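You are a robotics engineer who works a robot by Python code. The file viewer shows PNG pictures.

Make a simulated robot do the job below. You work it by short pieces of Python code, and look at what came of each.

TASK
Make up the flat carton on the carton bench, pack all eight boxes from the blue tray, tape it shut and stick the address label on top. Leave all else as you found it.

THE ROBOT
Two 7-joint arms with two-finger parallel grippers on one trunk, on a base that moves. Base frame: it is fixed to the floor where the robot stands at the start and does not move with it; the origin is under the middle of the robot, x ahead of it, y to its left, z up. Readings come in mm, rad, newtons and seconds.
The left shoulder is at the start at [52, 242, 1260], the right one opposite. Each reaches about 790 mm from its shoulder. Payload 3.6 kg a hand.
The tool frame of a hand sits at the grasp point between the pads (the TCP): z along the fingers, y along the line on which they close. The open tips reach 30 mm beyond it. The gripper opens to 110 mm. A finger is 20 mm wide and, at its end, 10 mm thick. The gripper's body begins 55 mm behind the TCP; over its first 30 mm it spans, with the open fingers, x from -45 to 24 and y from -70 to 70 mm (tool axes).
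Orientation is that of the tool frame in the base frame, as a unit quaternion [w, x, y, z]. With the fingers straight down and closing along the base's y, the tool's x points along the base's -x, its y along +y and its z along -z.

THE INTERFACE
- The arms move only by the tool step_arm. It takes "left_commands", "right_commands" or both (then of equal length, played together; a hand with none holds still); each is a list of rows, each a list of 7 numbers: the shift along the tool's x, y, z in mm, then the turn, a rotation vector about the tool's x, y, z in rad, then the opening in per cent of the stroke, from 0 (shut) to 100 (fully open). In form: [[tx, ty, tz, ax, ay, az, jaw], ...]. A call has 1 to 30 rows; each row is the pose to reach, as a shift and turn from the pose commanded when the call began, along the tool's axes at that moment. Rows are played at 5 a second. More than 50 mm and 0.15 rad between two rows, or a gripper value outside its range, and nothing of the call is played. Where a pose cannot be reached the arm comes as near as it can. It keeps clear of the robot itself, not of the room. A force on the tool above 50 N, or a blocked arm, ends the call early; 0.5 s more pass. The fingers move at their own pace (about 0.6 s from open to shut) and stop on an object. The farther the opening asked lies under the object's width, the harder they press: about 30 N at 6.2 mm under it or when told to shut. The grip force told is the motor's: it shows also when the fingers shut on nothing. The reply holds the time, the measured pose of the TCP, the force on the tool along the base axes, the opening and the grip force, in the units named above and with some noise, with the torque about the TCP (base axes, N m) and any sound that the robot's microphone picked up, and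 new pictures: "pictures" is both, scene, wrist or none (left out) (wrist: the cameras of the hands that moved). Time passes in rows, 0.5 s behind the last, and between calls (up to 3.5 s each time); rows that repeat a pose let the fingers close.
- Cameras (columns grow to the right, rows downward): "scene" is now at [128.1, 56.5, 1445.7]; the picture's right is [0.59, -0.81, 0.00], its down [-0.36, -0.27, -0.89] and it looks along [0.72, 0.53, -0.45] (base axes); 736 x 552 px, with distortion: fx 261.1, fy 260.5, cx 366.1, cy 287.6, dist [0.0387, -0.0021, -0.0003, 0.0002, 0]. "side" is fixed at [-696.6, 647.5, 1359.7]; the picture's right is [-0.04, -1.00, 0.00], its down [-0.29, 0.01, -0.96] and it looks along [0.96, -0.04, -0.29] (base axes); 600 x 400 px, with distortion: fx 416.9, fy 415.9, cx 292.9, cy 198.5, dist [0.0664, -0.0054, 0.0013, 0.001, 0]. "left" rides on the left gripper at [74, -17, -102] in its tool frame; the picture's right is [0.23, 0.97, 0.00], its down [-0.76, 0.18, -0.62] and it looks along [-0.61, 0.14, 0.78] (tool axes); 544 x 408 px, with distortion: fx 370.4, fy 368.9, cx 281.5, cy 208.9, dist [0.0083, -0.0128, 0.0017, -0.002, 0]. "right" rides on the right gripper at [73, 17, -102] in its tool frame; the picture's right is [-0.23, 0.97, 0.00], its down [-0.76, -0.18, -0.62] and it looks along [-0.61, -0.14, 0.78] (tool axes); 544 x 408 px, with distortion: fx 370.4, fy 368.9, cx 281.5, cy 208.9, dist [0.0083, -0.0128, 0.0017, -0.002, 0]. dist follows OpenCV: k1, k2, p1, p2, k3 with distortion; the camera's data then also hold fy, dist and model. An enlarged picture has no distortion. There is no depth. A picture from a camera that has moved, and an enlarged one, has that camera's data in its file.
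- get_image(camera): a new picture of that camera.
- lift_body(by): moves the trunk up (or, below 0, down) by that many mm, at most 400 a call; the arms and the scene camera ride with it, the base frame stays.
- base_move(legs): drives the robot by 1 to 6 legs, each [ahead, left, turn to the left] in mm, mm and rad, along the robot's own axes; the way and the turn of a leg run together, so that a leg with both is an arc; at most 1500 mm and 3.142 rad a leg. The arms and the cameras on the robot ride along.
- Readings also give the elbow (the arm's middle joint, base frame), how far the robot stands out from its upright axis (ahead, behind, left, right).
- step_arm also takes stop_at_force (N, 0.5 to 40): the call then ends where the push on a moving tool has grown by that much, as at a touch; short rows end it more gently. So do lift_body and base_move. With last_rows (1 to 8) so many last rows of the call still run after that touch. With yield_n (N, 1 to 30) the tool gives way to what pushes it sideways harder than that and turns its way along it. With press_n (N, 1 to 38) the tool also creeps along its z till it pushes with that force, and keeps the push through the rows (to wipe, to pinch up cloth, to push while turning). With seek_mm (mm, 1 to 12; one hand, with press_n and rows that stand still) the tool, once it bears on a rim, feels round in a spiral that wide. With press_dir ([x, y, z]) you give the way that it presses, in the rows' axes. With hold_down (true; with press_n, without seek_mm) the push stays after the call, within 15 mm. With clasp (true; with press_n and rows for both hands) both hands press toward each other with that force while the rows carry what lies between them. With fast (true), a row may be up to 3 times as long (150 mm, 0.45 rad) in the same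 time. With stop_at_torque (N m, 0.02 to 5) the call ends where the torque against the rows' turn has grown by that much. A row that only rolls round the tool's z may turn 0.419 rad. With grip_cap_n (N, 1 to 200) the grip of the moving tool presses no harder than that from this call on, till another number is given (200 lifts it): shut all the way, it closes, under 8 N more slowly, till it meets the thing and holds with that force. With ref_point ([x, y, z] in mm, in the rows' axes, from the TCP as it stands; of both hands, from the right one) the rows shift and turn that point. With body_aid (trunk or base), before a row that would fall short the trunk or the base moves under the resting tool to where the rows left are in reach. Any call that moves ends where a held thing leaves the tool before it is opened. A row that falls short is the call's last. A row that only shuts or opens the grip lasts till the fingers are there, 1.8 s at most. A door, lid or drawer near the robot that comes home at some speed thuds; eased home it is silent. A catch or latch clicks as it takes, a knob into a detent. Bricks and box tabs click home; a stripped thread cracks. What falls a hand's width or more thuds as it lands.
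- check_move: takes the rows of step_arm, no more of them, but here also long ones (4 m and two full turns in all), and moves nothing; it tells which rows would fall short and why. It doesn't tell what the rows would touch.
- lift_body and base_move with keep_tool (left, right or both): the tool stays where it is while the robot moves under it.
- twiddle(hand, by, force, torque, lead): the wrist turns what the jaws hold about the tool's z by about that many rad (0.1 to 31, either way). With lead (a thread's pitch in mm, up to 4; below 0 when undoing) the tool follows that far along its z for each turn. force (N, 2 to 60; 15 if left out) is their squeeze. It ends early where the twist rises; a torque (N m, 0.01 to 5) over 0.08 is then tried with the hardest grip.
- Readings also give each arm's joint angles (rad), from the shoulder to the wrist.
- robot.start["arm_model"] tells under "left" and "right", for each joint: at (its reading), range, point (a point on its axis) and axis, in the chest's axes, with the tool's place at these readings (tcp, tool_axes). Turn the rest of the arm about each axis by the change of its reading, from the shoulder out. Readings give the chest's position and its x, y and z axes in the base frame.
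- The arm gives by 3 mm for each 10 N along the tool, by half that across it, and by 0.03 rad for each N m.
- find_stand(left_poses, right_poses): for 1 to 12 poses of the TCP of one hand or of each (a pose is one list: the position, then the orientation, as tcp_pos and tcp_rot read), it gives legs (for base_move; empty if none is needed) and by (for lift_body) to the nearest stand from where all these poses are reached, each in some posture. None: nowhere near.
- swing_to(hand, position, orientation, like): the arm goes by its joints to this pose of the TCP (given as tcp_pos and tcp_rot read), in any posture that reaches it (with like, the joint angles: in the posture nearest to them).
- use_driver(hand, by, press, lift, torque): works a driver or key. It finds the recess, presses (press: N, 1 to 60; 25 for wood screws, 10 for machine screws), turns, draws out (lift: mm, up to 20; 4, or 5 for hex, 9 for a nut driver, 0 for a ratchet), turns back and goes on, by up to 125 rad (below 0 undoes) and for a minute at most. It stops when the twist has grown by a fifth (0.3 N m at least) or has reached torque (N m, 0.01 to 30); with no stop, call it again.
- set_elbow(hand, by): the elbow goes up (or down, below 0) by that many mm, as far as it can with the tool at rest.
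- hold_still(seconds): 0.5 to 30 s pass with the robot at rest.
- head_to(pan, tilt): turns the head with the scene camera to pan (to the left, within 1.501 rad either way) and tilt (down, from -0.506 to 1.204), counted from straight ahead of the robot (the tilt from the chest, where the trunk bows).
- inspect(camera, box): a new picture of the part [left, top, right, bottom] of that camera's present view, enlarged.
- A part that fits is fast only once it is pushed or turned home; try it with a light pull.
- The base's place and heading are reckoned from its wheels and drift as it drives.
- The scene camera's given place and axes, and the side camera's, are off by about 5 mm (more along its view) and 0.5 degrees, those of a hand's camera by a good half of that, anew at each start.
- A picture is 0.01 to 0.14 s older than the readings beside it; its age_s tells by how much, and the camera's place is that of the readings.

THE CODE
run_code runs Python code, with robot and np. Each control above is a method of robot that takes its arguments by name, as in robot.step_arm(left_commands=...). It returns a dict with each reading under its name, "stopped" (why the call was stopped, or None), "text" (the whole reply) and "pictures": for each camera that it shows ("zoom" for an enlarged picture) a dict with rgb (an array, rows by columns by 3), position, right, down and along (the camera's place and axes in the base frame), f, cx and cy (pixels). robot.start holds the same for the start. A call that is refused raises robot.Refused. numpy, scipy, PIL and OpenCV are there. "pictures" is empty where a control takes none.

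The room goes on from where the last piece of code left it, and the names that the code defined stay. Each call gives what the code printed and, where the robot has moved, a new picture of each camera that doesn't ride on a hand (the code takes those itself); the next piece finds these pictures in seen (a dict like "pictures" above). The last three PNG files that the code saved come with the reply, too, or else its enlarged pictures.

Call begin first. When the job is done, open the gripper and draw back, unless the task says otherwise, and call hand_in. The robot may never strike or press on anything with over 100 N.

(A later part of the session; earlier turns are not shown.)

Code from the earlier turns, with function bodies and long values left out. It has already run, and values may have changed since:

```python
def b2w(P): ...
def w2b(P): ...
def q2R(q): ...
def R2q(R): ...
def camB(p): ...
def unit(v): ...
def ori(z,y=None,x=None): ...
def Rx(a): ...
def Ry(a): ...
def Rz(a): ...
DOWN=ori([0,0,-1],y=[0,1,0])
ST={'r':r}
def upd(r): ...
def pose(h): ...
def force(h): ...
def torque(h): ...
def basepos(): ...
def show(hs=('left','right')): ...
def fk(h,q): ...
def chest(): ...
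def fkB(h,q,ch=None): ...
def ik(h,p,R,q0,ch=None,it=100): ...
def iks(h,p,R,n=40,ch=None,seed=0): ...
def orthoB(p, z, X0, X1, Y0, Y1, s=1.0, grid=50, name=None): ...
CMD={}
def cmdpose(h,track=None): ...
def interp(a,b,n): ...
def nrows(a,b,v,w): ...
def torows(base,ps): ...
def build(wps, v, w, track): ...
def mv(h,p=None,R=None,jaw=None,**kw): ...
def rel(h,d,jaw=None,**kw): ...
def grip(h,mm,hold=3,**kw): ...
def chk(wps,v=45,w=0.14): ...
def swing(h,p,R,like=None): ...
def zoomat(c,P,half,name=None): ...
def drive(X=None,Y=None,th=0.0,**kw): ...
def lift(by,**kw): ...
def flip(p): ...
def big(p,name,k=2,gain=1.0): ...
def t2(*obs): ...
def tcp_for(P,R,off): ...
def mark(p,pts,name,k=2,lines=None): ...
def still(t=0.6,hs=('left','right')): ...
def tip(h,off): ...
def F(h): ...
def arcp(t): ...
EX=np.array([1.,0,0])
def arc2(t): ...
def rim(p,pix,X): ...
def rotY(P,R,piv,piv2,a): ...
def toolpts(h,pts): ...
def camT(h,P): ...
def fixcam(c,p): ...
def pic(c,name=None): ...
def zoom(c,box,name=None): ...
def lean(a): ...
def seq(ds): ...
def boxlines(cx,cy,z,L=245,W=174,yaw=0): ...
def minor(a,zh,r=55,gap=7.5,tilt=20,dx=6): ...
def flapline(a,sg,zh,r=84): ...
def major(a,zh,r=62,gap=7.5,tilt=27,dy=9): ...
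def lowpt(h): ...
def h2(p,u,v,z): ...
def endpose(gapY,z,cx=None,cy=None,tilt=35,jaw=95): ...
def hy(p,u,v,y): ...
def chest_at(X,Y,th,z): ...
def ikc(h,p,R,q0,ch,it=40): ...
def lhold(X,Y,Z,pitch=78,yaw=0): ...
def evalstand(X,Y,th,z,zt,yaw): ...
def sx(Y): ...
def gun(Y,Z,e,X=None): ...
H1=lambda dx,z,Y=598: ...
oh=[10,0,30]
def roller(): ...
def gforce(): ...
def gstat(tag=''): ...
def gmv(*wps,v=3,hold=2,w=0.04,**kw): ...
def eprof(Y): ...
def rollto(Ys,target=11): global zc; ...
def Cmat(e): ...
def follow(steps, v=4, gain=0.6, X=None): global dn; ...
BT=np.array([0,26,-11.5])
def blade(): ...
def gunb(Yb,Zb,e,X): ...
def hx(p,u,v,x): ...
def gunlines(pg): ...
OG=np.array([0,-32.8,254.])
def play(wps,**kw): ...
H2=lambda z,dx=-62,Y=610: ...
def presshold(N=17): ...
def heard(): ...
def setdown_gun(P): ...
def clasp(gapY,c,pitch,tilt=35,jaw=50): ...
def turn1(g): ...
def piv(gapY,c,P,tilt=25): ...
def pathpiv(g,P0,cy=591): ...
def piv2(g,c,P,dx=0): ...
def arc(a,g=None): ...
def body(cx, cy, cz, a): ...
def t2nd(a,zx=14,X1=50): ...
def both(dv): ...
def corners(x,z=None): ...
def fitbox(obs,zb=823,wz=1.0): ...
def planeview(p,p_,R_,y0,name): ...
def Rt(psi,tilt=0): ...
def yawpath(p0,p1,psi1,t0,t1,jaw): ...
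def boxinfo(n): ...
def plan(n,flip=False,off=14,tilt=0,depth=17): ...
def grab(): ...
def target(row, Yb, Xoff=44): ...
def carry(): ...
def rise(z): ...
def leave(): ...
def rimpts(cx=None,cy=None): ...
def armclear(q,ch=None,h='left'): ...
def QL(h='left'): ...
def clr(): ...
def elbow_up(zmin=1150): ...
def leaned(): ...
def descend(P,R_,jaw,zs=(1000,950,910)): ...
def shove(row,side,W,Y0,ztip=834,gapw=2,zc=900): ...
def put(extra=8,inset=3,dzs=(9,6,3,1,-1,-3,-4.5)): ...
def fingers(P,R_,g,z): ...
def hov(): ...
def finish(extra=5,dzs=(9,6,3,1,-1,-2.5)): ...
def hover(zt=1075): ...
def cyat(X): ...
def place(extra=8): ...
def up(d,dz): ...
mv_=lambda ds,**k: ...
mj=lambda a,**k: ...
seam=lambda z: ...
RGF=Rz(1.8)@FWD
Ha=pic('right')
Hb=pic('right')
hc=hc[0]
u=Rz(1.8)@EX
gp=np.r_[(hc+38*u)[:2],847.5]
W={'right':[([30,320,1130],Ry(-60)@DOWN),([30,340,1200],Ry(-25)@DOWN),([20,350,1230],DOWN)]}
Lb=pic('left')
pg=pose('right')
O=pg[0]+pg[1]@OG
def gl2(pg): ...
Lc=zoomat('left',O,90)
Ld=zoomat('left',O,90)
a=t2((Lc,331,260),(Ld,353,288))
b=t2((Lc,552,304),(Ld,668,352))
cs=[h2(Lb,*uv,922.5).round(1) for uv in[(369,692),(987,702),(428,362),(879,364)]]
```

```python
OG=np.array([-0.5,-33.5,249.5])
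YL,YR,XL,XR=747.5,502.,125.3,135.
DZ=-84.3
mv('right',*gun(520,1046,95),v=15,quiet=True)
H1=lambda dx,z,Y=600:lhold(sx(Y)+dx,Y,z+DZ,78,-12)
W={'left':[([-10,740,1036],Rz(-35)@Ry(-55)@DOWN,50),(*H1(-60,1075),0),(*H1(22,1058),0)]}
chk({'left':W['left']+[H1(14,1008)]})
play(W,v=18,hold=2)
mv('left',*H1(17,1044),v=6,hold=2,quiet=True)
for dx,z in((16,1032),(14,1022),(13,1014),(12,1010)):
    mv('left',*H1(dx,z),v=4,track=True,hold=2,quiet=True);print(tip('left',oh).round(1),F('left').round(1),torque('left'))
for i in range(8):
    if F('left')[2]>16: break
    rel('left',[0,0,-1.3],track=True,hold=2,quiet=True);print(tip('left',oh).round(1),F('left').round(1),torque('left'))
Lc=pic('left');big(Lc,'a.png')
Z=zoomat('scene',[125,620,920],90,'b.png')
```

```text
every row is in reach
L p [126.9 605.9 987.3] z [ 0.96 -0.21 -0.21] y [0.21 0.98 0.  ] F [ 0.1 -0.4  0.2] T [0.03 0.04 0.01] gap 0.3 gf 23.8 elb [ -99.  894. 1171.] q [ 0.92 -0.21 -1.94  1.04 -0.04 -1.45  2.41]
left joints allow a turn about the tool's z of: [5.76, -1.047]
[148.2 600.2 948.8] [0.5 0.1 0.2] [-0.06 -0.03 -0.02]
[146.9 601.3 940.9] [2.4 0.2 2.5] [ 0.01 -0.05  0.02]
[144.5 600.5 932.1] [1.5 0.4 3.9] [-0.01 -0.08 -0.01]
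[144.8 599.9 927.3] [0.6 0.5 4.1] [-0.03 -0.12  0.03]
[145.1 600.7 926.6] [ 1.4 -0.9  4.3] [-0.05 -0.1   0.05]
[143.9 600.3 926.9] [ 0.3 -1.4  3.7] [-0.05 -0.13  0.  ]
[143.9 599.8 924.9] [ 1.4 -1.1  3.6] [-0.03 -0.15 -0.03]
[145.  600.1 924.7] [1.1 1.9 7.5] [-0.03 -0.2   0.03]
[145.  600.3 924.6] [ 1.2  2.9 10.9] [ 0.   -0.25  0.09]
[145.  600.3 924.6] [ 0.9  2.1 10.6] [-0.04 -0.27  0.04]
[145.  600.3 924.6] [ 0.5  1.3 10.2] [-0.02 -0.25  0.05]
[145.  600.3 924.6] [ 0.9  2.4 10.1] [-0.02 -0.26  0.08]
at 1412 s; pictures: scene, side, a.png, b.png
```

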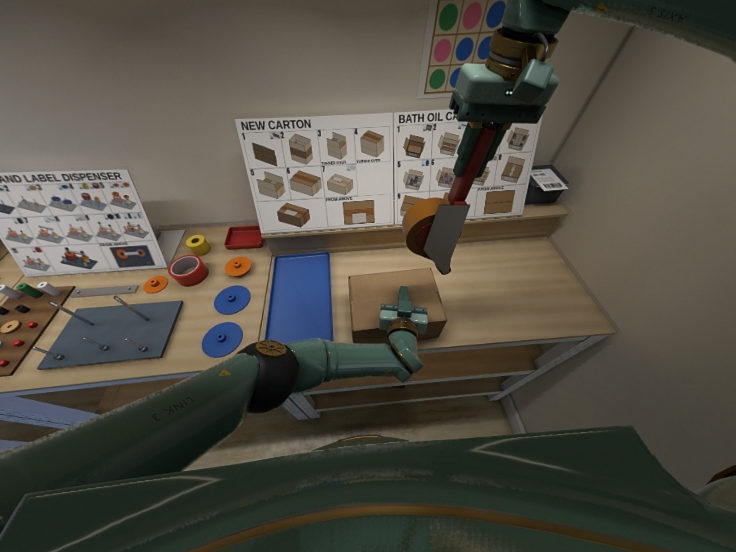

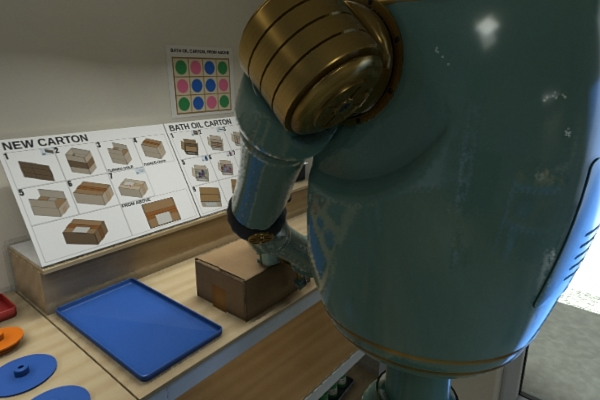

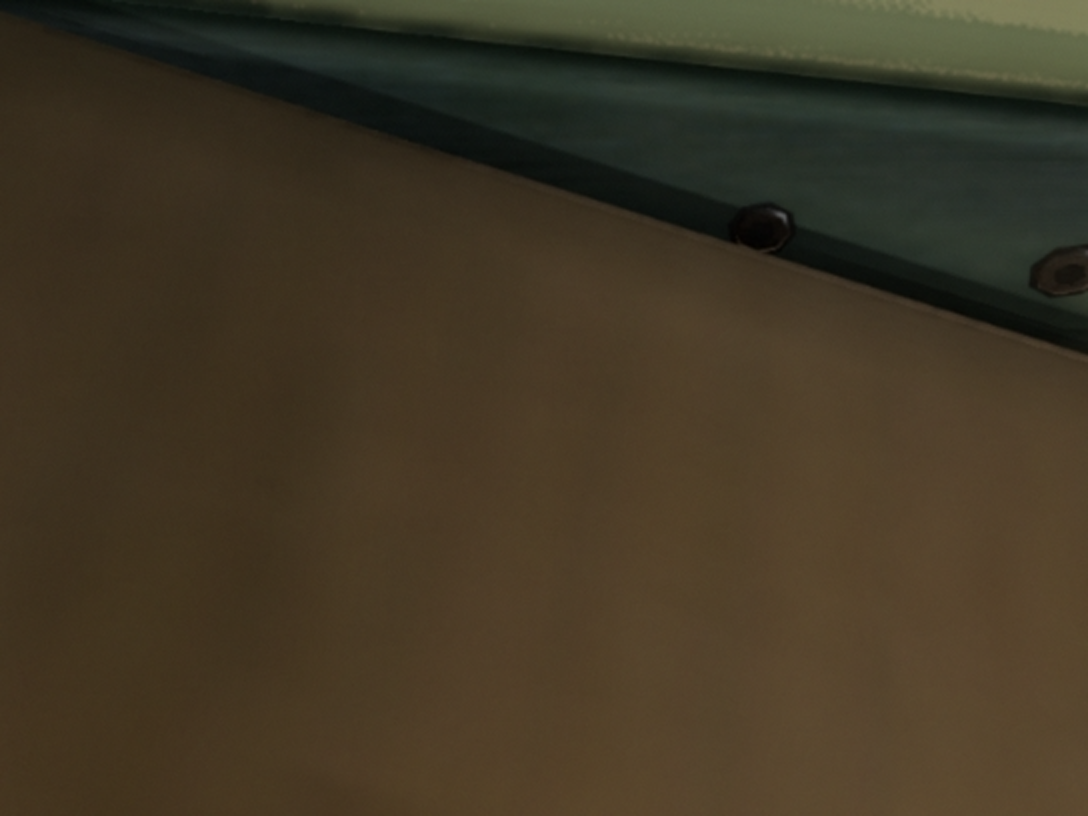

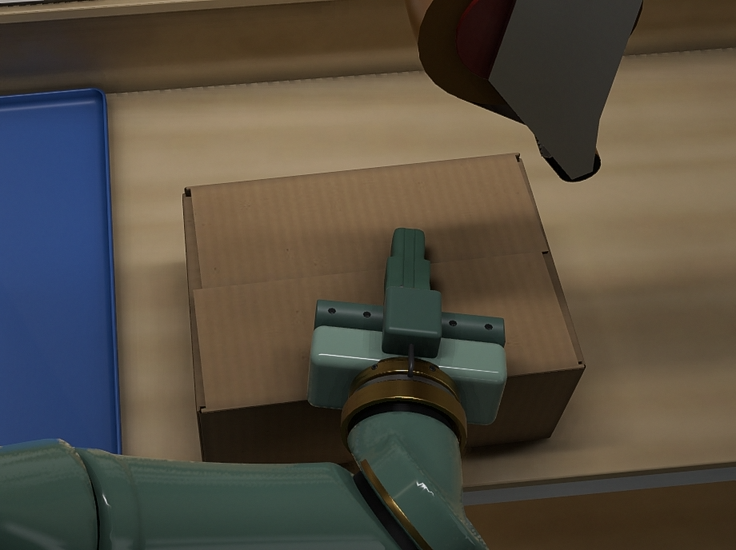

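```python
show(('left',)); print(CMD['left'][0],pose('left')[0]); print(ST['r']['text'][:1500])
```

```text
L p [118.2 605.9 940.3] z [ 0.96 -0.2  -0.2 ] y [0.21 0.98 0.  ] F [ 0.9  2.4 10.1] T [-0.02 -0.26  0.08] gap 0.3 gf 23.2 elb [-132.  864. 1153.] q [ 0.8  -0.3  -1.99  0.76 -0.19 -1.34  2.51]
left joints allow a turn about the tool's z of: [0.873, 0.0]
[116.46 605.67 931.32] [118.15 605.91 940.3 ]
time_s: 1411.9
left_tcp_pos: [270.6, 700.3, 940.3]
left_tcp_rot: [0.604, -0.233, 0.738, 0.193]
left_ft_force: [-1.1, 2.3, 10.1]
left_mean force: [-1.01, 2.46, 10.15]
left_torque: [0.18, -0.19, 0.08]
left_finger_gap: 0.3
left_gripper_force: 23.2
left_joint angles: [0.803, -0.297, -1.993, 0.763, -0.192, -1.34, 2.513]
left_elbow: [-88.5, 691.7, 1153.0]
right_tcp_pos: [335.3, 660.6, 1297.0]
right_tcp_rot: [-0.018, -0.401, 0.915, 0.041]
right_ft_force: [0.4, 0.4, -3.3]
right_mean force: [-0.12, 0.11, -4.18]
right_torque: [-0.11, -0.09, -0.02]
right_finger_gap: 21.7
right_gripper_force: 30.3
right_joint angles: [1.885, 0.702, -1.609, 1.536, 2.515, -2.028, 1.527]
right_elbow: [349.1, 362.4, 1438.1]
left joints allow a turn about the tool's z of: [0.873, 0.0]
trunk travel left (down, up): [-482.0, 281.0]
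robot x, y, heading: [-154.3, 447.3, 0.827]
stands out: [542.0, 311.0, 309.0, 488.0]
chest position: [-142.7, 451.9, 1367.2]
chest axes: [[0.6768, 0.7354, -0.034], [-0.7358, 0.6772, -0.0001], [0.0229, 0.0251, 0.9994]]
head pan, tilt: [-0.099, 0.949]
at 1412 s; pictures: none, as the robot has not moved
```

```python
CMD['left']=(pose('left')[0]+[0,0,-3],CMD['left'][1])
rel('left',[0,0,0],track=True,hold=2,quiet=True)
r=upd(robot.base_move(legs=[[0,-18,0]],keep_tool='both'));print(basepos(),r['stopped']);CMD.clear();show()
p,R_=pose('left');CMD['left']=(p+[0,0,-1.5],R_)
for i in range(8):
    if F('left')[2]>16: break
    rel('left',[0,0,-1.3],track=True,hold=2,quiet=True);print(tip('left',oh).round(1),F('left').round(1),torque('left'))
show(('left',))
W={'right':[gun(700,1046,90),gun(792,1016,88,XL),gun(778,876,86,XL)]}
run=[gun(750,876,86,XL),gun(750,934,88,XL),gun(620,934,98),gun(510,934,125)]
chk({'right':W['right']+run})
```

```text
[-357.36  719.95    0.01] None
L p [118.1 605.6 940.2] z [ 0.96 -0.2  -0.2 ] y [0.21 0.98 0.  ] F [0.8 1.5 9.6] T [-0.   -0.29  0.03] gap 0.3 gf 23.3 elb [-122.  873. 1148.] q [ 0.82 -0.22 -1.97  0.87 -0.2  -1.38  2.51]
R p [ 133.   531.  1296.9] z [-0.    0.09 -1.  ] y [-0.    1.    0.09] F [ 0.1  0.8 -3.9] T [-0.11  0.01  0.  ] gap 21.7 gf 30.3 elb [ -69.  313. 1439.] q [ 1.89  0.66 -1.61  1.53  2.51 -2.01  1.55]
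[145.  599.8 924.7] [-0.2  1.   6.3] [ 0.02 -0.11  0.04]
[145.  599.8 924.6] [-0.7  2.6 10.6] [-0.   -0.23  0.03]
[145.2 599.1 923.2] [-0.3  0.2 10.8] [-0.07 -0.22  0.05]
[145.2 599.1 923.2] [-1.1  3.1 14.3] [ 0.02 -0.31  0.06]
[145.2 599.  923. ] [-1.5  4.4 17.9] [ 0.   -0.34  0.07]
L p [118.  604.7 938.2] z [ 0.96 -0.21 -0.18] y [0.21 0.98 0.  ] F [-1.5  4.4 17.9] T [ 0.   -0.34  0.07] gap 0.3 gf 23.7 elb [-128.  868. 1144.] q [ 0.8  -0.23 -1.98  0.84 -0.22 -1.38  2.53]
left joints allow a turn about the tool's z of: [5.76, -0.698]
every row is in reach
at 1417 s; pictures: scene, side
```

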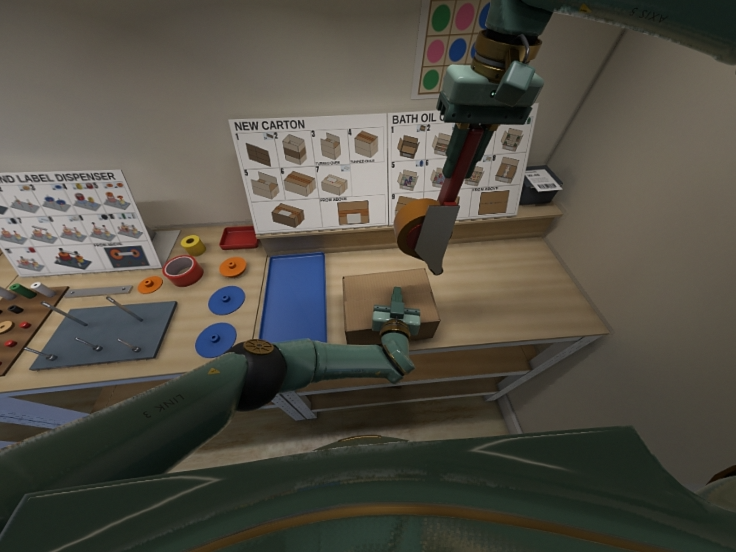

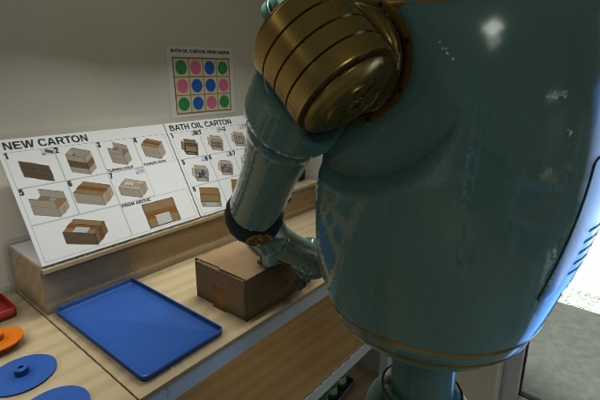

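```python
play(W,v=18,hold=2,quiet=True)
mv('right',*gun(775,876,86,XL),v=5,hold=3,quiet=True)
gstat()
for Y in (765,761,758,755,752,749,747,745):
    gmv((Y,876,86,XL));gstat(Y)
    if gforce()[0][1]>5: break
Yw=Y
Z=zoomat('scene',[125,720,910],70,'b.png')
Z=zoomat('side',[125,740,890],50,'c.png')
```

```text
roller [124.7 776.7 874.9] f [-0.2 -0.1 -0.6] t [-0.03 -0.01  0.01] gap 21.7 | L [-0.7  2.6 17.6] [145.3 598.7 923. ]  
765 roller [123.9 766.1 874.4] f [ 0.1 -0.1  0.1] t [-0.02  0.01 -0.04] gap 21.7 | L [-0.7  2.2 18.1] [145.3 598.7 923. ]  
761 roller [123.8 761.5 875.1] f [ 0.4  0.5 -0.5] t [ 0.01  0.01 -0.01] gap 21.7 | L [ 0.7  3.2 17. ] [145.3 598.7 923. ]  
758 roller [124.5 759.7 874.5] f [0.3 0.1 0.3] t [ 0.06  0.   -0.01] gap 21.7 | L [-0.4  3.1 17.3] [145.3 598.8 923. ]  
755 roller [123.7 760.8 874.4] f [0.5 1.2 0.8] t [ 0.38 -0.01  0.01] gap 21.7 | L [-1.   2.1 17.4] [145.3 598.8 923. ]  
752 roller [124.6 759.1 874. ] f [-0.6  3.4  0.8] t [ 0.64 -0.04  0.02] gap 21.7 | L [-1.2  3.2 18.6] [145.3 598.8 923. ]  
749 roller [124.5 760.1 872.9] f [ 0.4  4.1 -0.2] t [0.91 0.01 0.  ] gap 21.7 | L [-0.8  1.9 17.3] [145.3 598.9 923.1]  
747 roller [124.2 758.7 873.8] f [0.5 4.7 0.7] t [ 1.08 -0.07  0.04] gap 21.7 | L [-1.3  1.9 16.5] [145.3 598.9 923.1]  ['heard: rip']
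745 roller [124.4 758.6 875. ] f [ 0.6  5.2 -0.2] t [ 1.28 -0.15  0.07] gap 21.7 | L [-0.2  1.6 16.3] [145.3 598.9 923. ]
at 1431 s; pictures: scene, side, b.png, c.png
```

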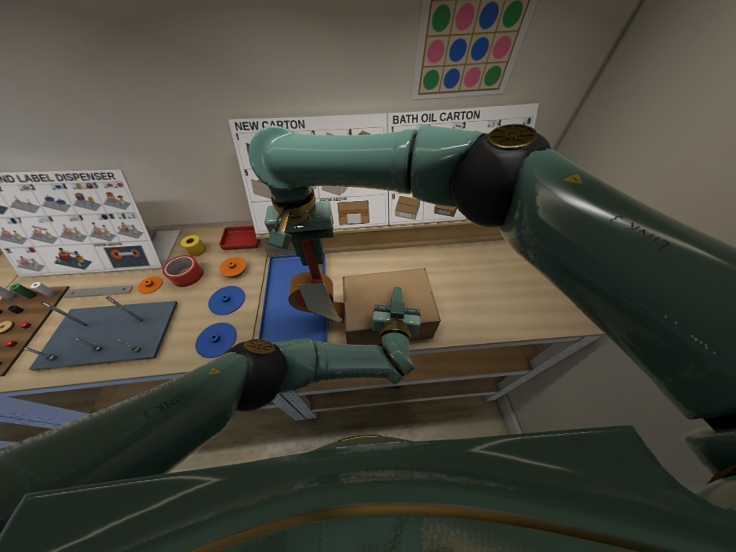

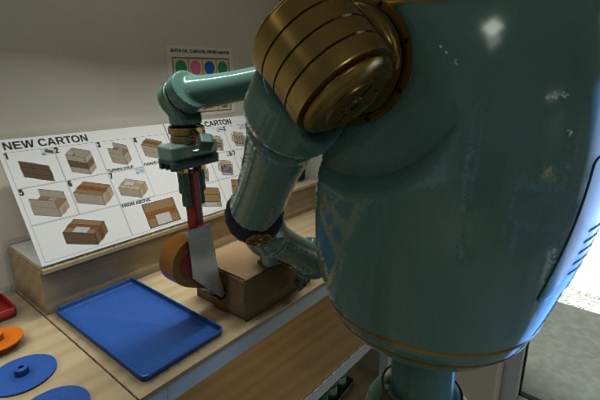

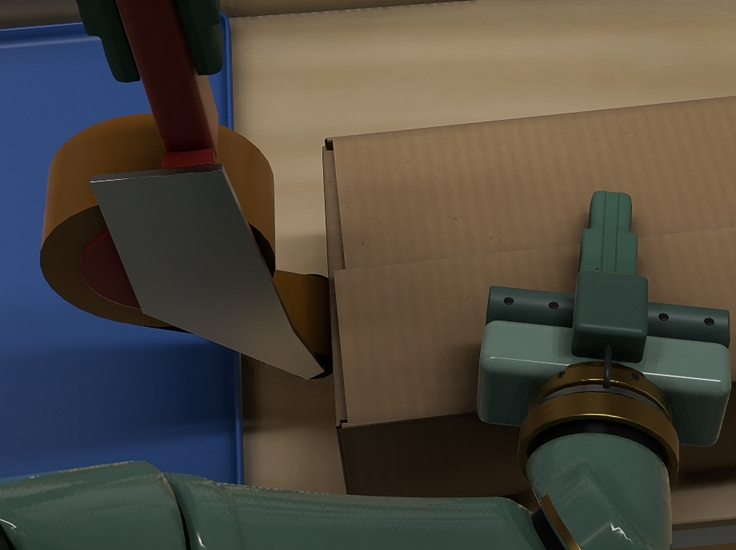

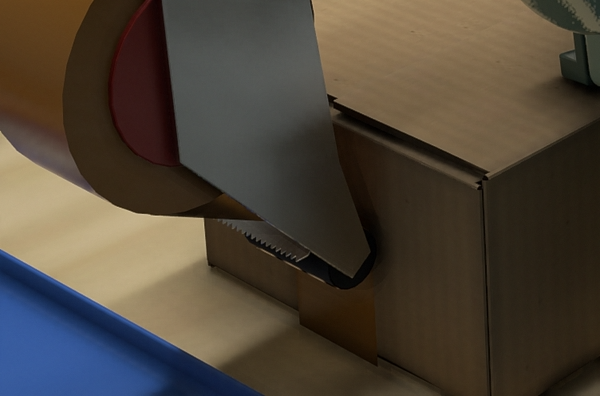

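```python
for Z_ in (882,891,901,911):
    gmv((745.5,Z_,86,XL),v=3);gstat(Z_)
for Y,Z_ in ((744,1003),(744,1009),(744,1013),(743.5,1015.5),(741,1016.5),(736,1016),(730,1015),(722,1014.5)):
    gmv((Y+2,Z_+DZ,86+(744-Y)*0.15),v=2);gstat((Y+2,round(Z_+DZ,1)))
Z=zoomat('scene',[125,720,910],70,'b.png')
Z=zoomat('side',[125,740,900],50,'c.png')
```

```text
882 roller [123.4 758.9 879.5] f [-0.6  4.8 -0.8] t [1.29 0.03 0.06] gap 21.7 | L [-1.2  1.7 16.9] [145.3 598.8 923. ]  
891 roller [122.9 757.  887.5] f [-0.5  4.4 -0.4] t [ 1.22 -0.01  0.03] gap 21.7 | L [-0.8  2.2 16.8] [145.4 598.7 923. ]  ['heard: rip']
901 roller [123.4 759.3 898. ] f [ 1.3  4.2 -0.6] t [ 1.15 -0.03  0.03] gap 21.7 | L [-0.6  1.9 16.6] [145.4 598.7 923. ]  
911 roller [124.1 758.3 907.9] f [0.4 4.1 0.2] t [1.2  0.02 0.03] gap 21.7 | L [-0.1  1.8 16.2] [145.4 598.7 923. ]  ['heard: rip']
(746, 918.7) roller [122.9 758.1 915.3] f [-0.5  4.4 -1. ] t [1.19 0.01 0.03] gap 21.7 | L [-0.3  1.8 16.9] [145.4 598.7 923. ]  
(746, 924.7) roller [122.4 757.7 922.7] f [0.  4.5 1.3] t [0.99 0.   0.01] gap 21.7 | L [ 0.3  1.9 16.8] [145.3 598.8 923. ]  
(746, 928.7) roller [123.8 755.  927.8] f [0.6 3.4 3.1] t [ 0.7  -0.    0.04] gap 21.7 | L [ 0.1  2.4 16.9] [145.3 598.6 923.1]  ['heard: rip']
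(745.5, 931.2) roller [124.2 755.2 929.6] f [-0.2  3.4  0.8] t [ 0.9   0.01 -0.01] gap 21.7 | L [-0.8  2.4 16. ] [145.4 598.7 923.1]  
(743, 932.2) roller [124.1 755.4 930.6] f [0.4 5.3 1.2] t [ 1.16 -0.03 -0.03] gap 21.7 | L [ 0.   0.6 17.1] [145.3 598.7 923. ]  
(738, 931.7) roller [124.5 754.  929.8] f [-0.2  6.4  2.7] t [ 1.53  0.08 -0.03] gap 21.7 | L [-0.3  1.1 16.8] [145.3 598.6 923. ]  
(732, 930.7) roller [124.  753.4 930.3] f [-0.1  7.9  3. ] t [ 2.   -0.01  0.04] gap 22.0 | L [-0.1  1.  15.7] [145.4 598.6 923. ]  
(724, 930.2) roller [124.9 750.6 930.1] f [ 0.1 10.   1. ] t [ 2.55  0.11 -0.02] gap 22.5 | L [ 1.3 -1.3 15.3] [144.8 598.8 924.9]
at 1446 s; pictures: scene, side, b.png, c.png
```

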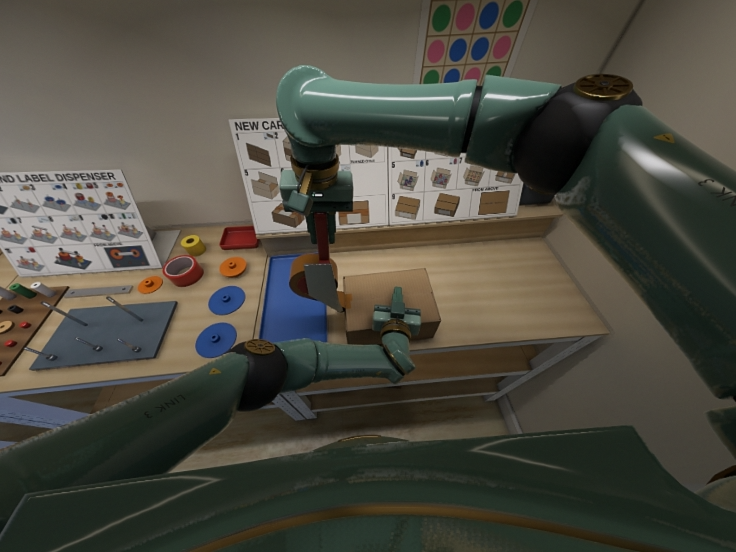

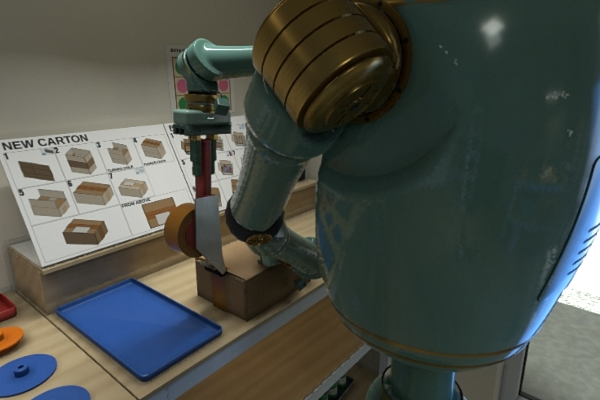

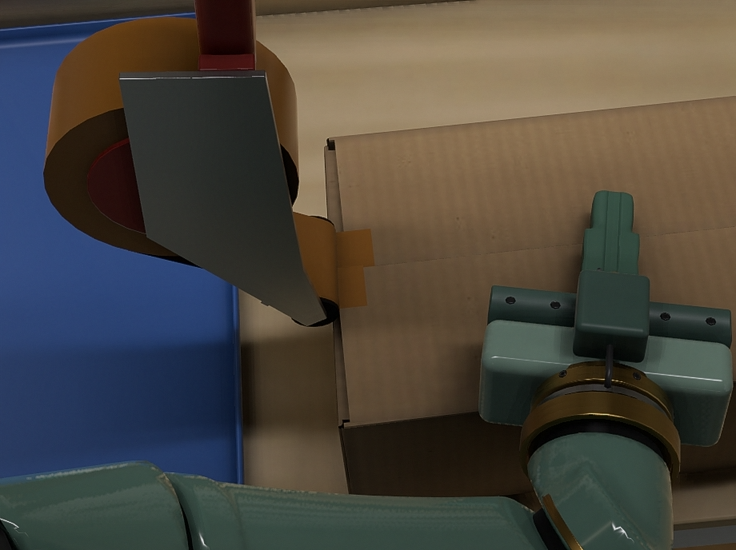

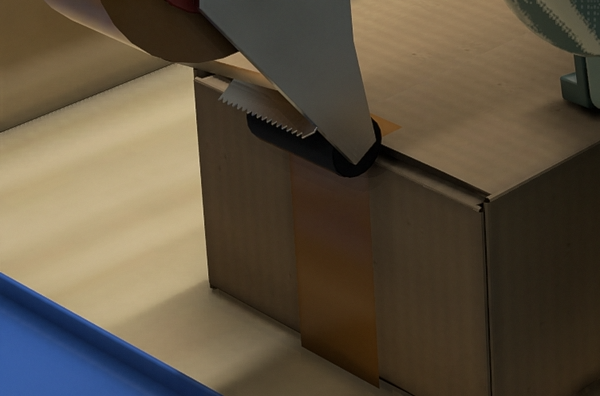

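```python
gmv((740,930.5,87),v=3);gstat('ease')
for Y,Z_ in ((741,933),(741,934.5),(740,935),(736,934.5),(730,933.5),(724,932.5)):
    gmv((Y,Z_,86.6+(741-Y)*0.15),v=2);gstat((Y,Z_))
    if gforce()[0][1]>7: break
Z=zoomat('scene',[125,720,910],70,'b.png')
Z=zoomat('side',[125,740,900],50,'c.png')
```

```text
ease roller [123.2 753.3 928.8] f [-0.6  5.8  0.8] t [ 1.28  0.1  -0.02] gap 22.2 | L [ 0.6 -0.4 16.4] [144.7 598.7 924.8]  
(741, 933) roller [123.3 752.7 931.3] f [0.1 3.9 0.9] t [ 1.08  0.05 -0.03] gap 21.9 | L [ 0.1 -1.6 17.1] [144.7 598.7 924.8]  
(741, 934.5) roller [122.8 752.8 932.1] f [-0.1  4.   2.2] t [ 0.98  0.08 -0.04] gap 21.9 | L [ 0.8  0.9 16.4] [144.7 598.7 924.8]  
(740, 935) roller [122.9 751.6 933.8] f [0.  4.5 2.7] t [1.1  0.04 0.  ] gap 21.9 | L [ 0.5 -0.2 16.8] [144.7 598.7 924.9]  
(736, 934.5) roller [123.5 751.3 934.4] f [-0.6  5.8  4.4] t [ 1.34  0.12 -0.05] gap 21.9 | L [ 0.4  0.5 16.2] [144.6 598.9 924.8]  
(730, 933.5) roller [126.  728.8 936.2] f [-0.2  0.5  6.9] t [-0.08 -0.13 -0.02] gap 21.9 | L [-0.5 -0.7 15.6] [145.4 598.9 924.1]  
(724, 932.5) roller [127.  723.  936.9] f [ 0.3  0.6 11.2] t [-0.26 -0.06  0.  ] gap 21.9 | L [-0.4 -0.6 16.2] [145.2 599.2 924.1]
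at 1455 s; pictures: scene, side, b.png, c.png
```

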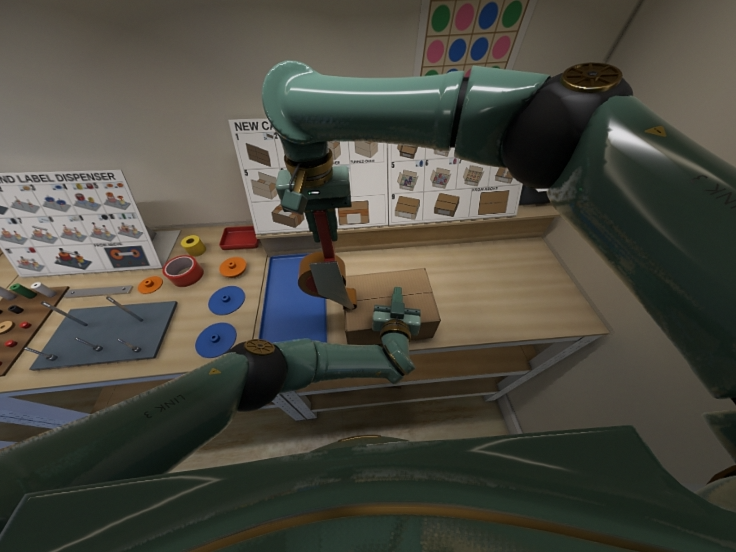

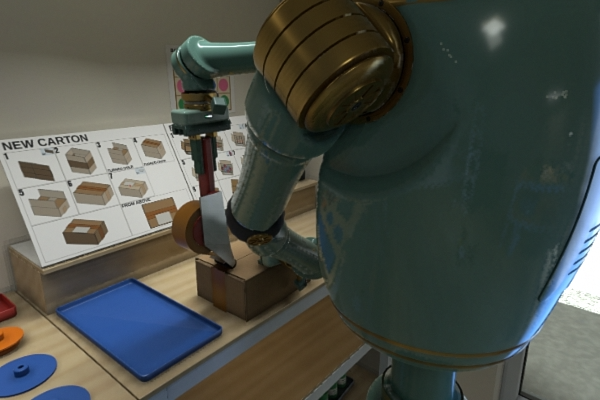

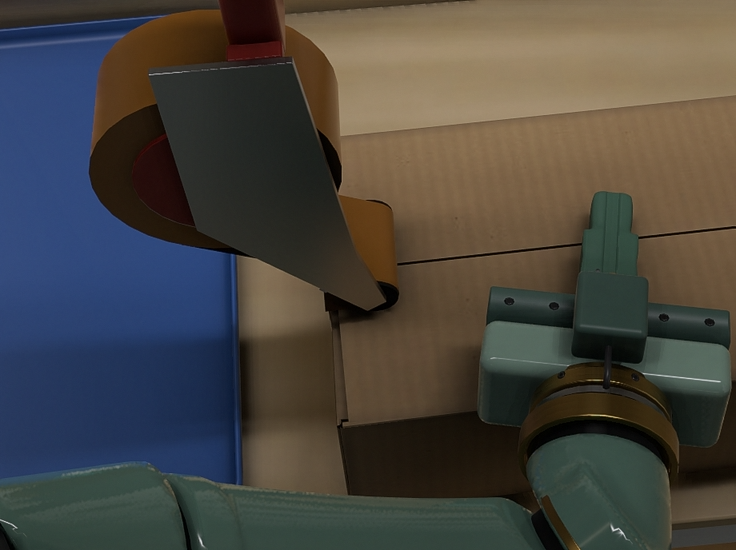

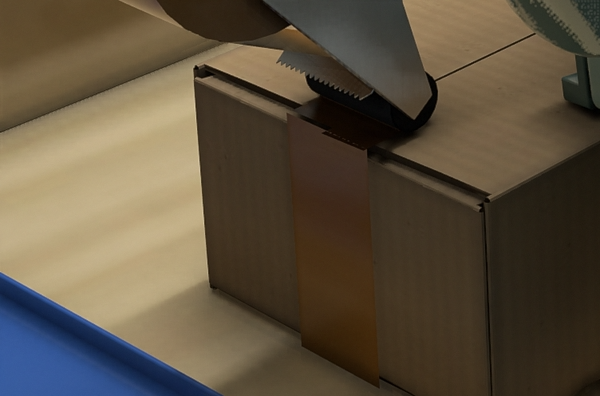

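```python
zc=932.5
def eprof(Y): return float(np.interp(Y,[500,640,722],[118,92,89.3]))
def rollto(Ys,target=11):
    global zc
    for Y in Ys:
        e=eprof(Y);a=np.radians(e-90-7.6)
        comp=0.3*np.cos(a)**2+2.1*np.sin(a)**2
        gmv((Y,zc,e),v=4);gstat((Y,round(zc,1)))
        zc+=np.clip((gforce()[0][2]-target)*comp*0.7,-2.5,2.5)
rollto([716,708,700,692,682,672,662,652])
Z=zoomat('scene',[125,680,915],70,'a.png')
H2=lambda z,dx=-62,Y=612:lhold(sx(Y)+dx,Y,z+DZ,58,-12)
p,R_=CMD['left']
chk({'left':[(p+[0,0,16],None),(p+[-70,0,18],None),(*H2(1024),55),(*H2(1003),55)]})
```

```text
(716, 932.5) roller [126.8 714.5 937.2] f [ 0.2  1.  11.6] t [-0.11 -0.07  0.  ] gap 21.9 | L [-0.5 -0.3 15.9] [145.2 599.3 924.1]  ['heard: rip']
(708, np.float64(932.6)) roller [127.4 708.2 936.6] f [-0.6  1.1 11.3] t [-0.05 -0.05 -0.01] gap 21.9 | L [ 0.3  0.3 14.8] [145.1 599.2 924.1]  
(700, np.float64(932.7)) roller [127.1 700.9 935.7] f [-0.2  1.   9.8] t [-0.04 -0.1   0.01] gap 21.9 | L [-0.3 -1.3 16.1] [145.1 599.1 924.1]  ['heard: rip']
(692, np.float64(932.4)) roller [126.7 694.3 936.3] f [-0.2  2.  11.4] t [-0.16 -0.08 -0.04] gap 21.9 | L [ 0.   0.1 15. ] [145.1 599.1 924.1]  
(682, np.float64(932.5)) roller [128.1 682.3 937.2] f [ 0.1 -0.5  9.2] t [-0.   -0.13  0.03] gap 21.9 | L [-0.9  1.  16.1] [145.1 599.1 924.1]  
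(672, np.float64(932.1)) roller [128.5 673.7 936.8] f [-0.   1.6 12.3] t [ 0.02 -0.08  0.03] gap 21.9 | L [-0.1 -0.5 14.3] [145.1 599.1 924.1]  ['heard: rip']
(662, np.float64(932.4)) roller [127.9 662.3 936.4] f [-0.5  1.7 11.5] t [ 0.03 -0.09 -0.01] gap 21.9 | L [-0.1  0.1 15.9] [145.1 599.1 924.1]  
(652, np.float64(932.5)) roller [128.5 654.  936.2] f [-0.4  1.4 10.2] t [ 0.03 -0.03  0.03] gap 21.9 | L [-0.3 -1.  14.3] [145.1 599.1 924.1]  ['heard: rip']
every row is in reach
at 1464 s; pictures: scene, side, a.png
```

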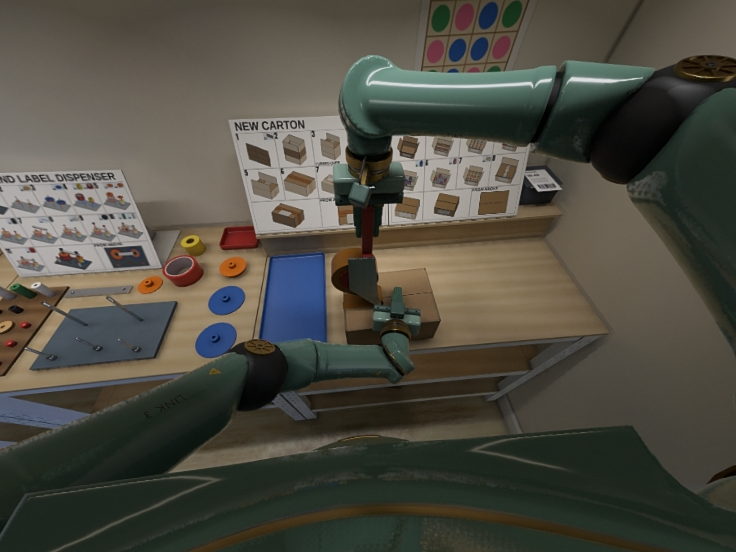

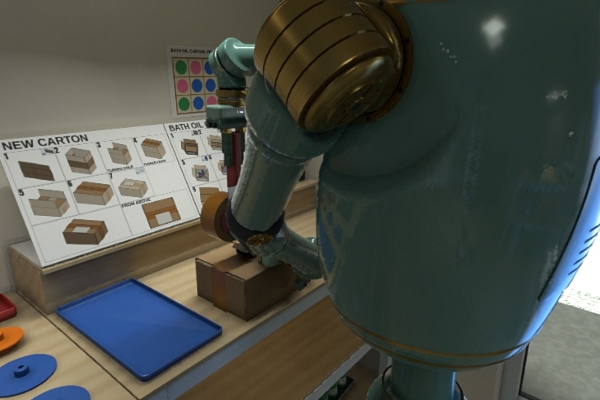

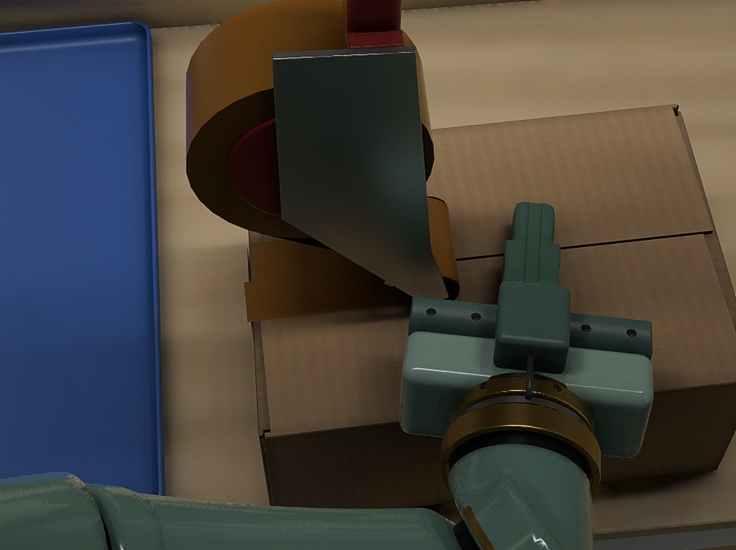

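```python
p,R_=CMD['left']
mv('left',p+[0,0,10],None,v=2.5,track=True,hold=2,quiet=True);gstat('lifted')
play({'left':[(p+[0,0,20],None),(p+[-70,0,22],None),(*H2(1024),55),(*H2(1012),55)]},v=10,track=True,hold=2,quiet=True);gstat('over')
presshold(16);gstat('held')
Z=zoomat('scene',[125,640,915],70,'b.png')
Lc=pic('left');big(Lc,'a.png')
```

```text
lifted roller [128.5 653.6 937.3] f [-0.7  0.8 12.3] t [0.02 0.01 0.02] gap 21.9 | L [ 1.1 -0.3  0.7] [145.1 599.5 926.1]  
over roller [128.9 653.4 937.3] f [ 0.2  1.3 12.9] t [-0.02  0.    0.  ] gap 21.9 | L [-0.3  0.6  0.7] [ 68.6 612.8 928.4]  
held roller [129.  653.4 936.9] f [ 0.3  1.1 12. ] t [-0.08 -0.09 -0.01] gap 21.9 | L [ 0.7  0.6 20.5] [ 68.7 609.2 924.1]
at 1476 s; pictures: scene, side, b.png, a.png
```

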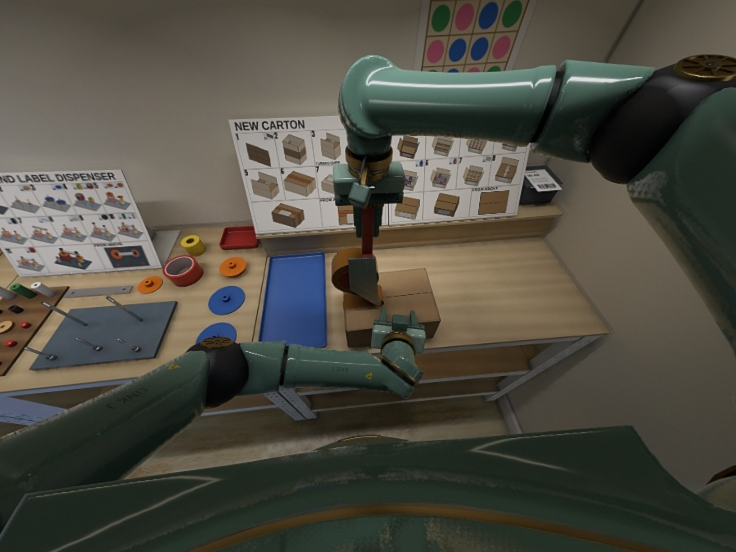

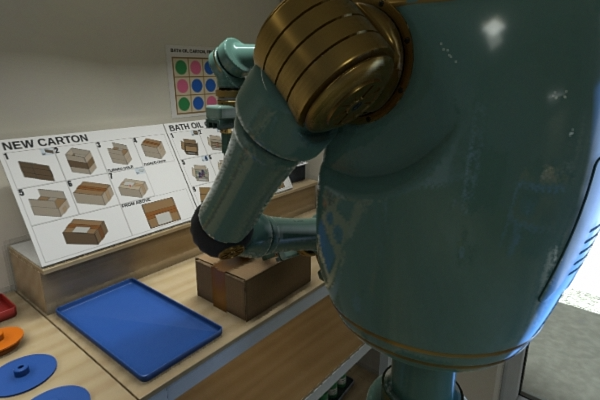

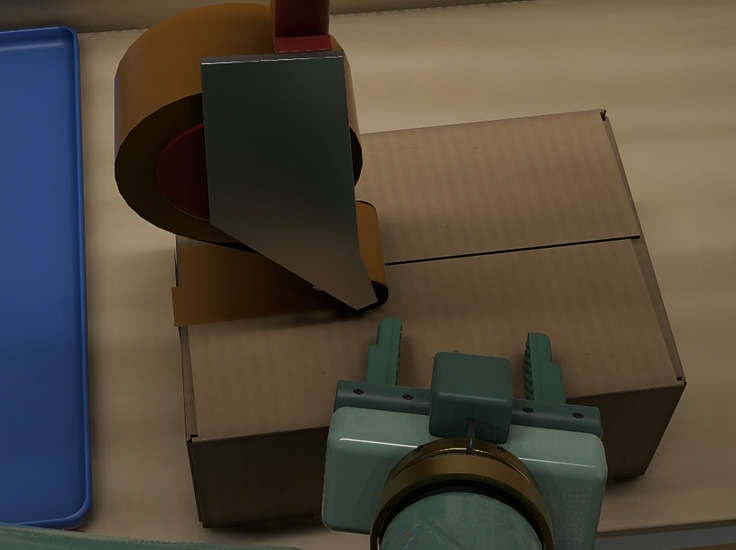

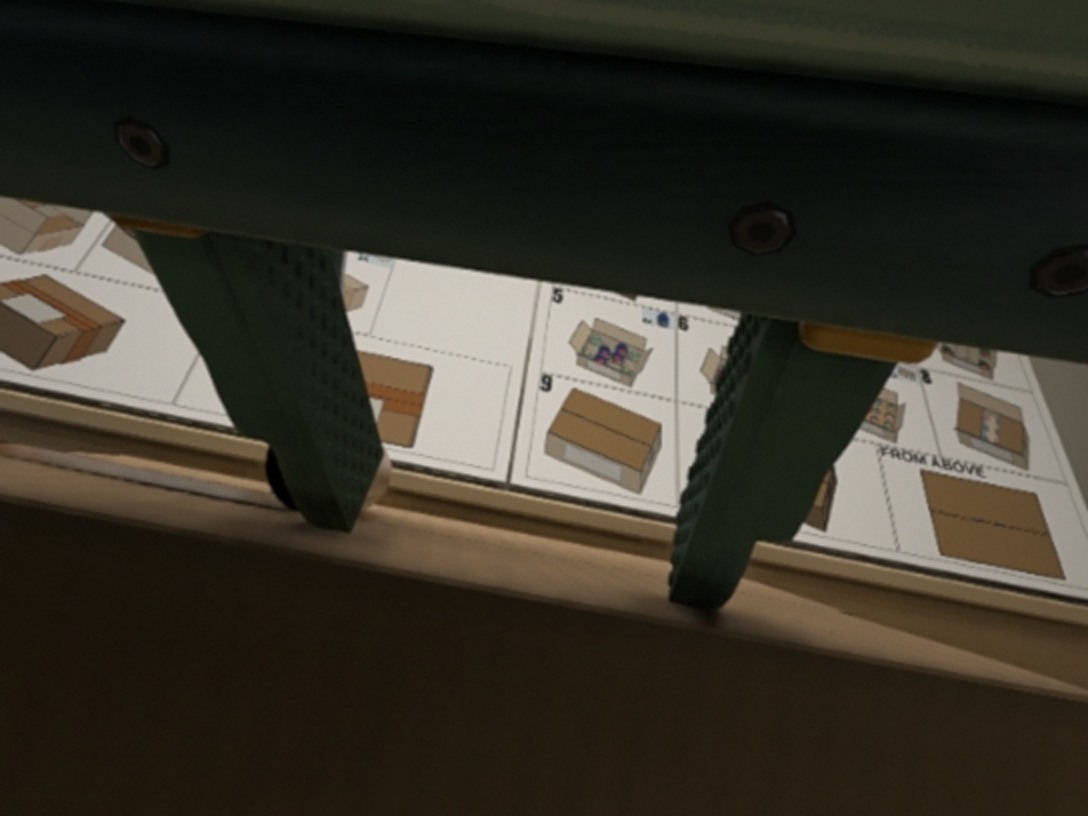

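```python
dn=2.
follow([(Y,936.6,float(np.interp(Y,[515,640],[124,93])),90,float(np.interp(Y,[515,640],[9.5,11]))) for Y in (642,630,618,606,594,582,570,558,546,534,524,516)])
Z=zoomat('scene',[125,560,915],70,'b.png')
show(('right',))
```

```text
(642, 937, 93, 90, 11.0, 2.0) roller [129.6 645.1 935.6] f [-0.5  2.  11.1] t [ 0.08 -0.11  0.02] gap 21.9 | L [ 0.3 -0.2 19.8] [ 69.6 609.1 923.7]  
(630, 937, 95, 90, 10.88, 1.9) roller [129.9 634.1 935.6] f [-0.5  0.6  9.7] t [ 0.18 -0.14  0.04] gap 21.9 | L [-0.5  0.9 20.3] [ 69.6 609.1 923.7]  ['heard: rip']
(618, 937, 98, 90, 10.736, 2.6) roller [129.6 621.5 935.6] f [-0.2  1.5 10.3] t [ 0.35 -0.19  0.01] gap 21.9 | L [ 0.1 -0.3 20.8] [ 69.6 609.1 923.7]  
(606, 937, 101, 90, 10.592, 2.9) roller [130.7 609.5 936.5] f [-0.7  1.4 11.1] t [ 0.53 -0.13 -0.01] gap 21.9 | L [-0.1 -0.1 20.5] [ 69.6 609.1 923.7]  ['heard: rip']
(594, 937, 104, 90, 10.448, 2.6) roller [130.8 595.6 934.9] f [ 0.2  0.9 10.6] t [ 0.46 -0.2   0.  ] gap 21.9 | L [ 0.   1.1 21.5] [ 69.6 609.  923.7]  ['heard: rip']
(582, 937, 107, 90, 10.304, 2.5) roller [131.8 584.7 936. ] f [-0.5  0.6 10.5] t [ 0.81 -0.11  0.02] gap 21.9 | L [-0.5 -1.1 20.2] [ 69.7 609.1 923.7]  
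(570, 937, 110, 90, 10.16, 2.4) roller [131.8 570.7 935.8] f [ 0.7  1.6 10. ] t [ 0.78 -0.21 -0.03] gap 21.9 | L [-1.  -0.4 20.6] [ 69.6 609.1 923.7]  ['heard: rip']
(558, 937, 113, 90, 10.016, 2.5) roller [130.9 559.1 936.6] f [-0.4  1.1 11.8] t [ 1.1  -0.06  0.08] gap 21.9 | L [ 0.5  0.6 19.9] [ 69.7 609.1 923.7]  
(546, 937, 116, 90, 9.872, 1.4) roller [131.6 545.9 936. ] f [-0.   0.9 10.1] t [ 1.1  -0.13  0.04] gap 21.9 | L [-0.1  0.1 20.1] [ 69.7 609.1 923.7]  ['heard: rip']
(534, 937, 119, 90, 9.728, 1.3) roller [132.3 534.8 934.8] f [0.4 0.6 9.1] t [ 1.25 -0.07  0.03] gap 21.9 | L [ 0.1 -0.2 20.2] [ 69.7 609.1 923.7]  ['heard: rip']
(524, 937, 122, 90, 9.608, 1.7) roller [132.7 524.2 935.6] f [0.2 0.8 8.6] t [ 1.31 -0.12  0.04] gap 21.9 | L [-0.4 -0.1 20.6] [ 69.7 609.  923.7]  
(516, 937, 124, 90, 9.512, 2.3) roller [131.7 517.  936.4] f [-0.6  0.9 10.6] t [ 1.49 -0.04  0.01] gap 21.9 | L [ 0.3  0.7 20.7] [ 69.7 609.1 923.7]  ['heard: rip']
R p [ 130.8  398.8 1158.7] z [ 0.    0.58 -0.81] y [0.   0.81 0.58] F [-0.6  0.9  6.4] T [ 1.09 -0.04  0.01] gap 21.9 gf 30.3 elb [-148.  229. 1326.] q [ 1.33  1.05 -1.34  1.39  2.52 -1.62  0.73]
right joints allow a turn about the tool's z of: [2.443, -4.538] | heard: rip
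at 1497 s; pictures: scene, side, b.png
```

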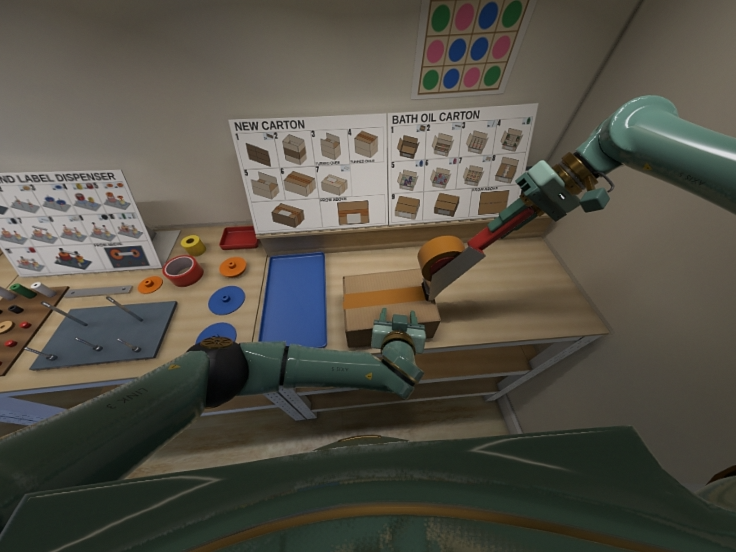

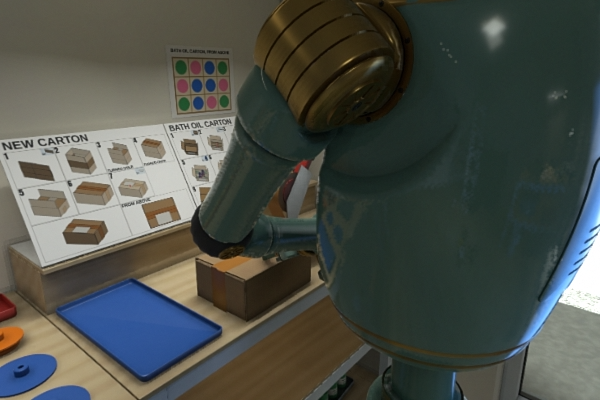

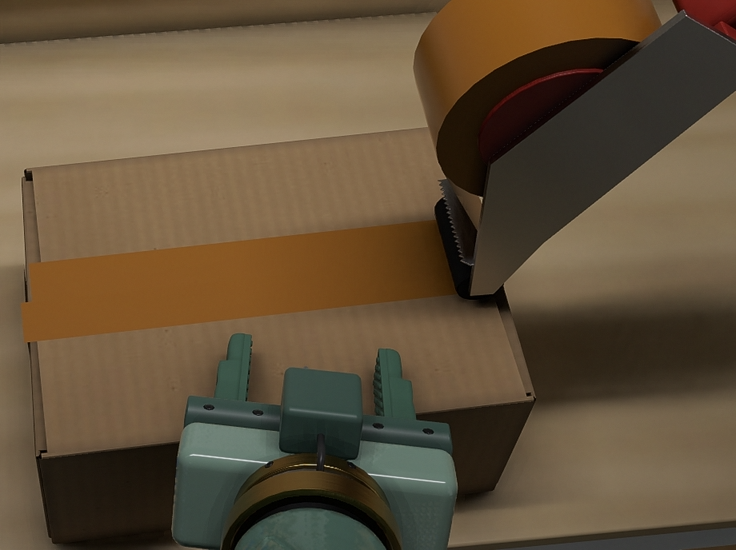

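```python
keep=dict(CMD)
for by in (-20,-40,-50):
    r=upd(robot.lift_body(by=by,keep_tool='both'));gstat(by);print(chest()[0])
    if r['stopped'] or F('left')[2]>28 or gforce()[0][2]>20: break
show()
chk({'right':[gun(500,930,138,XR),gun(494,916,146,XR),gun(494,862,146,XR),gun(478,862,146,XR)]})
ch=chest();q,e,pts,mg=ikc('right',*gun(488,865,146,XR),QL('right'),ch);print(e,mg,pts.round())
```

```text
-20 roller [131.  516.2 936.3] f [ 0.1  0.4 11. ] t [ 1.37 -0.02  0.08] gap 21.9 | L [-0.4 -0.1 20.3] [ 69.3 610.1 923.8]  
[-342.69  724.27 1349.2 ]
-40 roller [132.2 515.1 936. ] f [-1.1  0.6 10.1] t [1.36 0.05 0.07] gap 21.9 | L [-0.  -0.6 18.8] [ 68.6 609.9 923.9]  
[-335.87  723.08 1307.9 ]
-50 roller [130.8 516.5 936.3] f [-0.6 -0.2 11.1] t [1.19 0.08 0.11] gap 21.9 | L [-0.9 -0.5 19.3] [ 68.7 610.3 924. ]  
[-326.6   723.08 1260.6 ]
L p [ 48.4 614.8 947.8] z [ 0.84 -0.19 -0.51] y [ 0.21  0.98 -0.  ] F [-0.9 -0.5 19.3] T [-0.09 -0.44  0.02] gap 60.0 gf 0.0 elb [ -88.  939. 1035.] q [ 0.87  0.01 -1.61  1.76  0.36 -1.91  2.07]
R p [ 130.9  400.3 1159.6] z [-0.    0.58 -0.82] y [0.   0.82 0.58] F [-0.6 -0.2  6.9] T [0.8  0.08 0.11] gap 21.9 gf 29.9 elb [-143.  212. 1259.] q [ 1.61  1.12 -1.32  1.49  2.69 -1.86  1.01]
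every row is in reach
5.243235938195616e-14 0.10782856439599131 [[-307.  549. 1259.]
 [-307.  481. 1259.]
 [-263.  409. 1219.]
 [-135.  248. 1139.]
 [ -53.  199. 1127.]
 [ 134.  142. 1139.]
 [ 135.  188. 1108.]]
at 1501 s; pictures: scene, side
```

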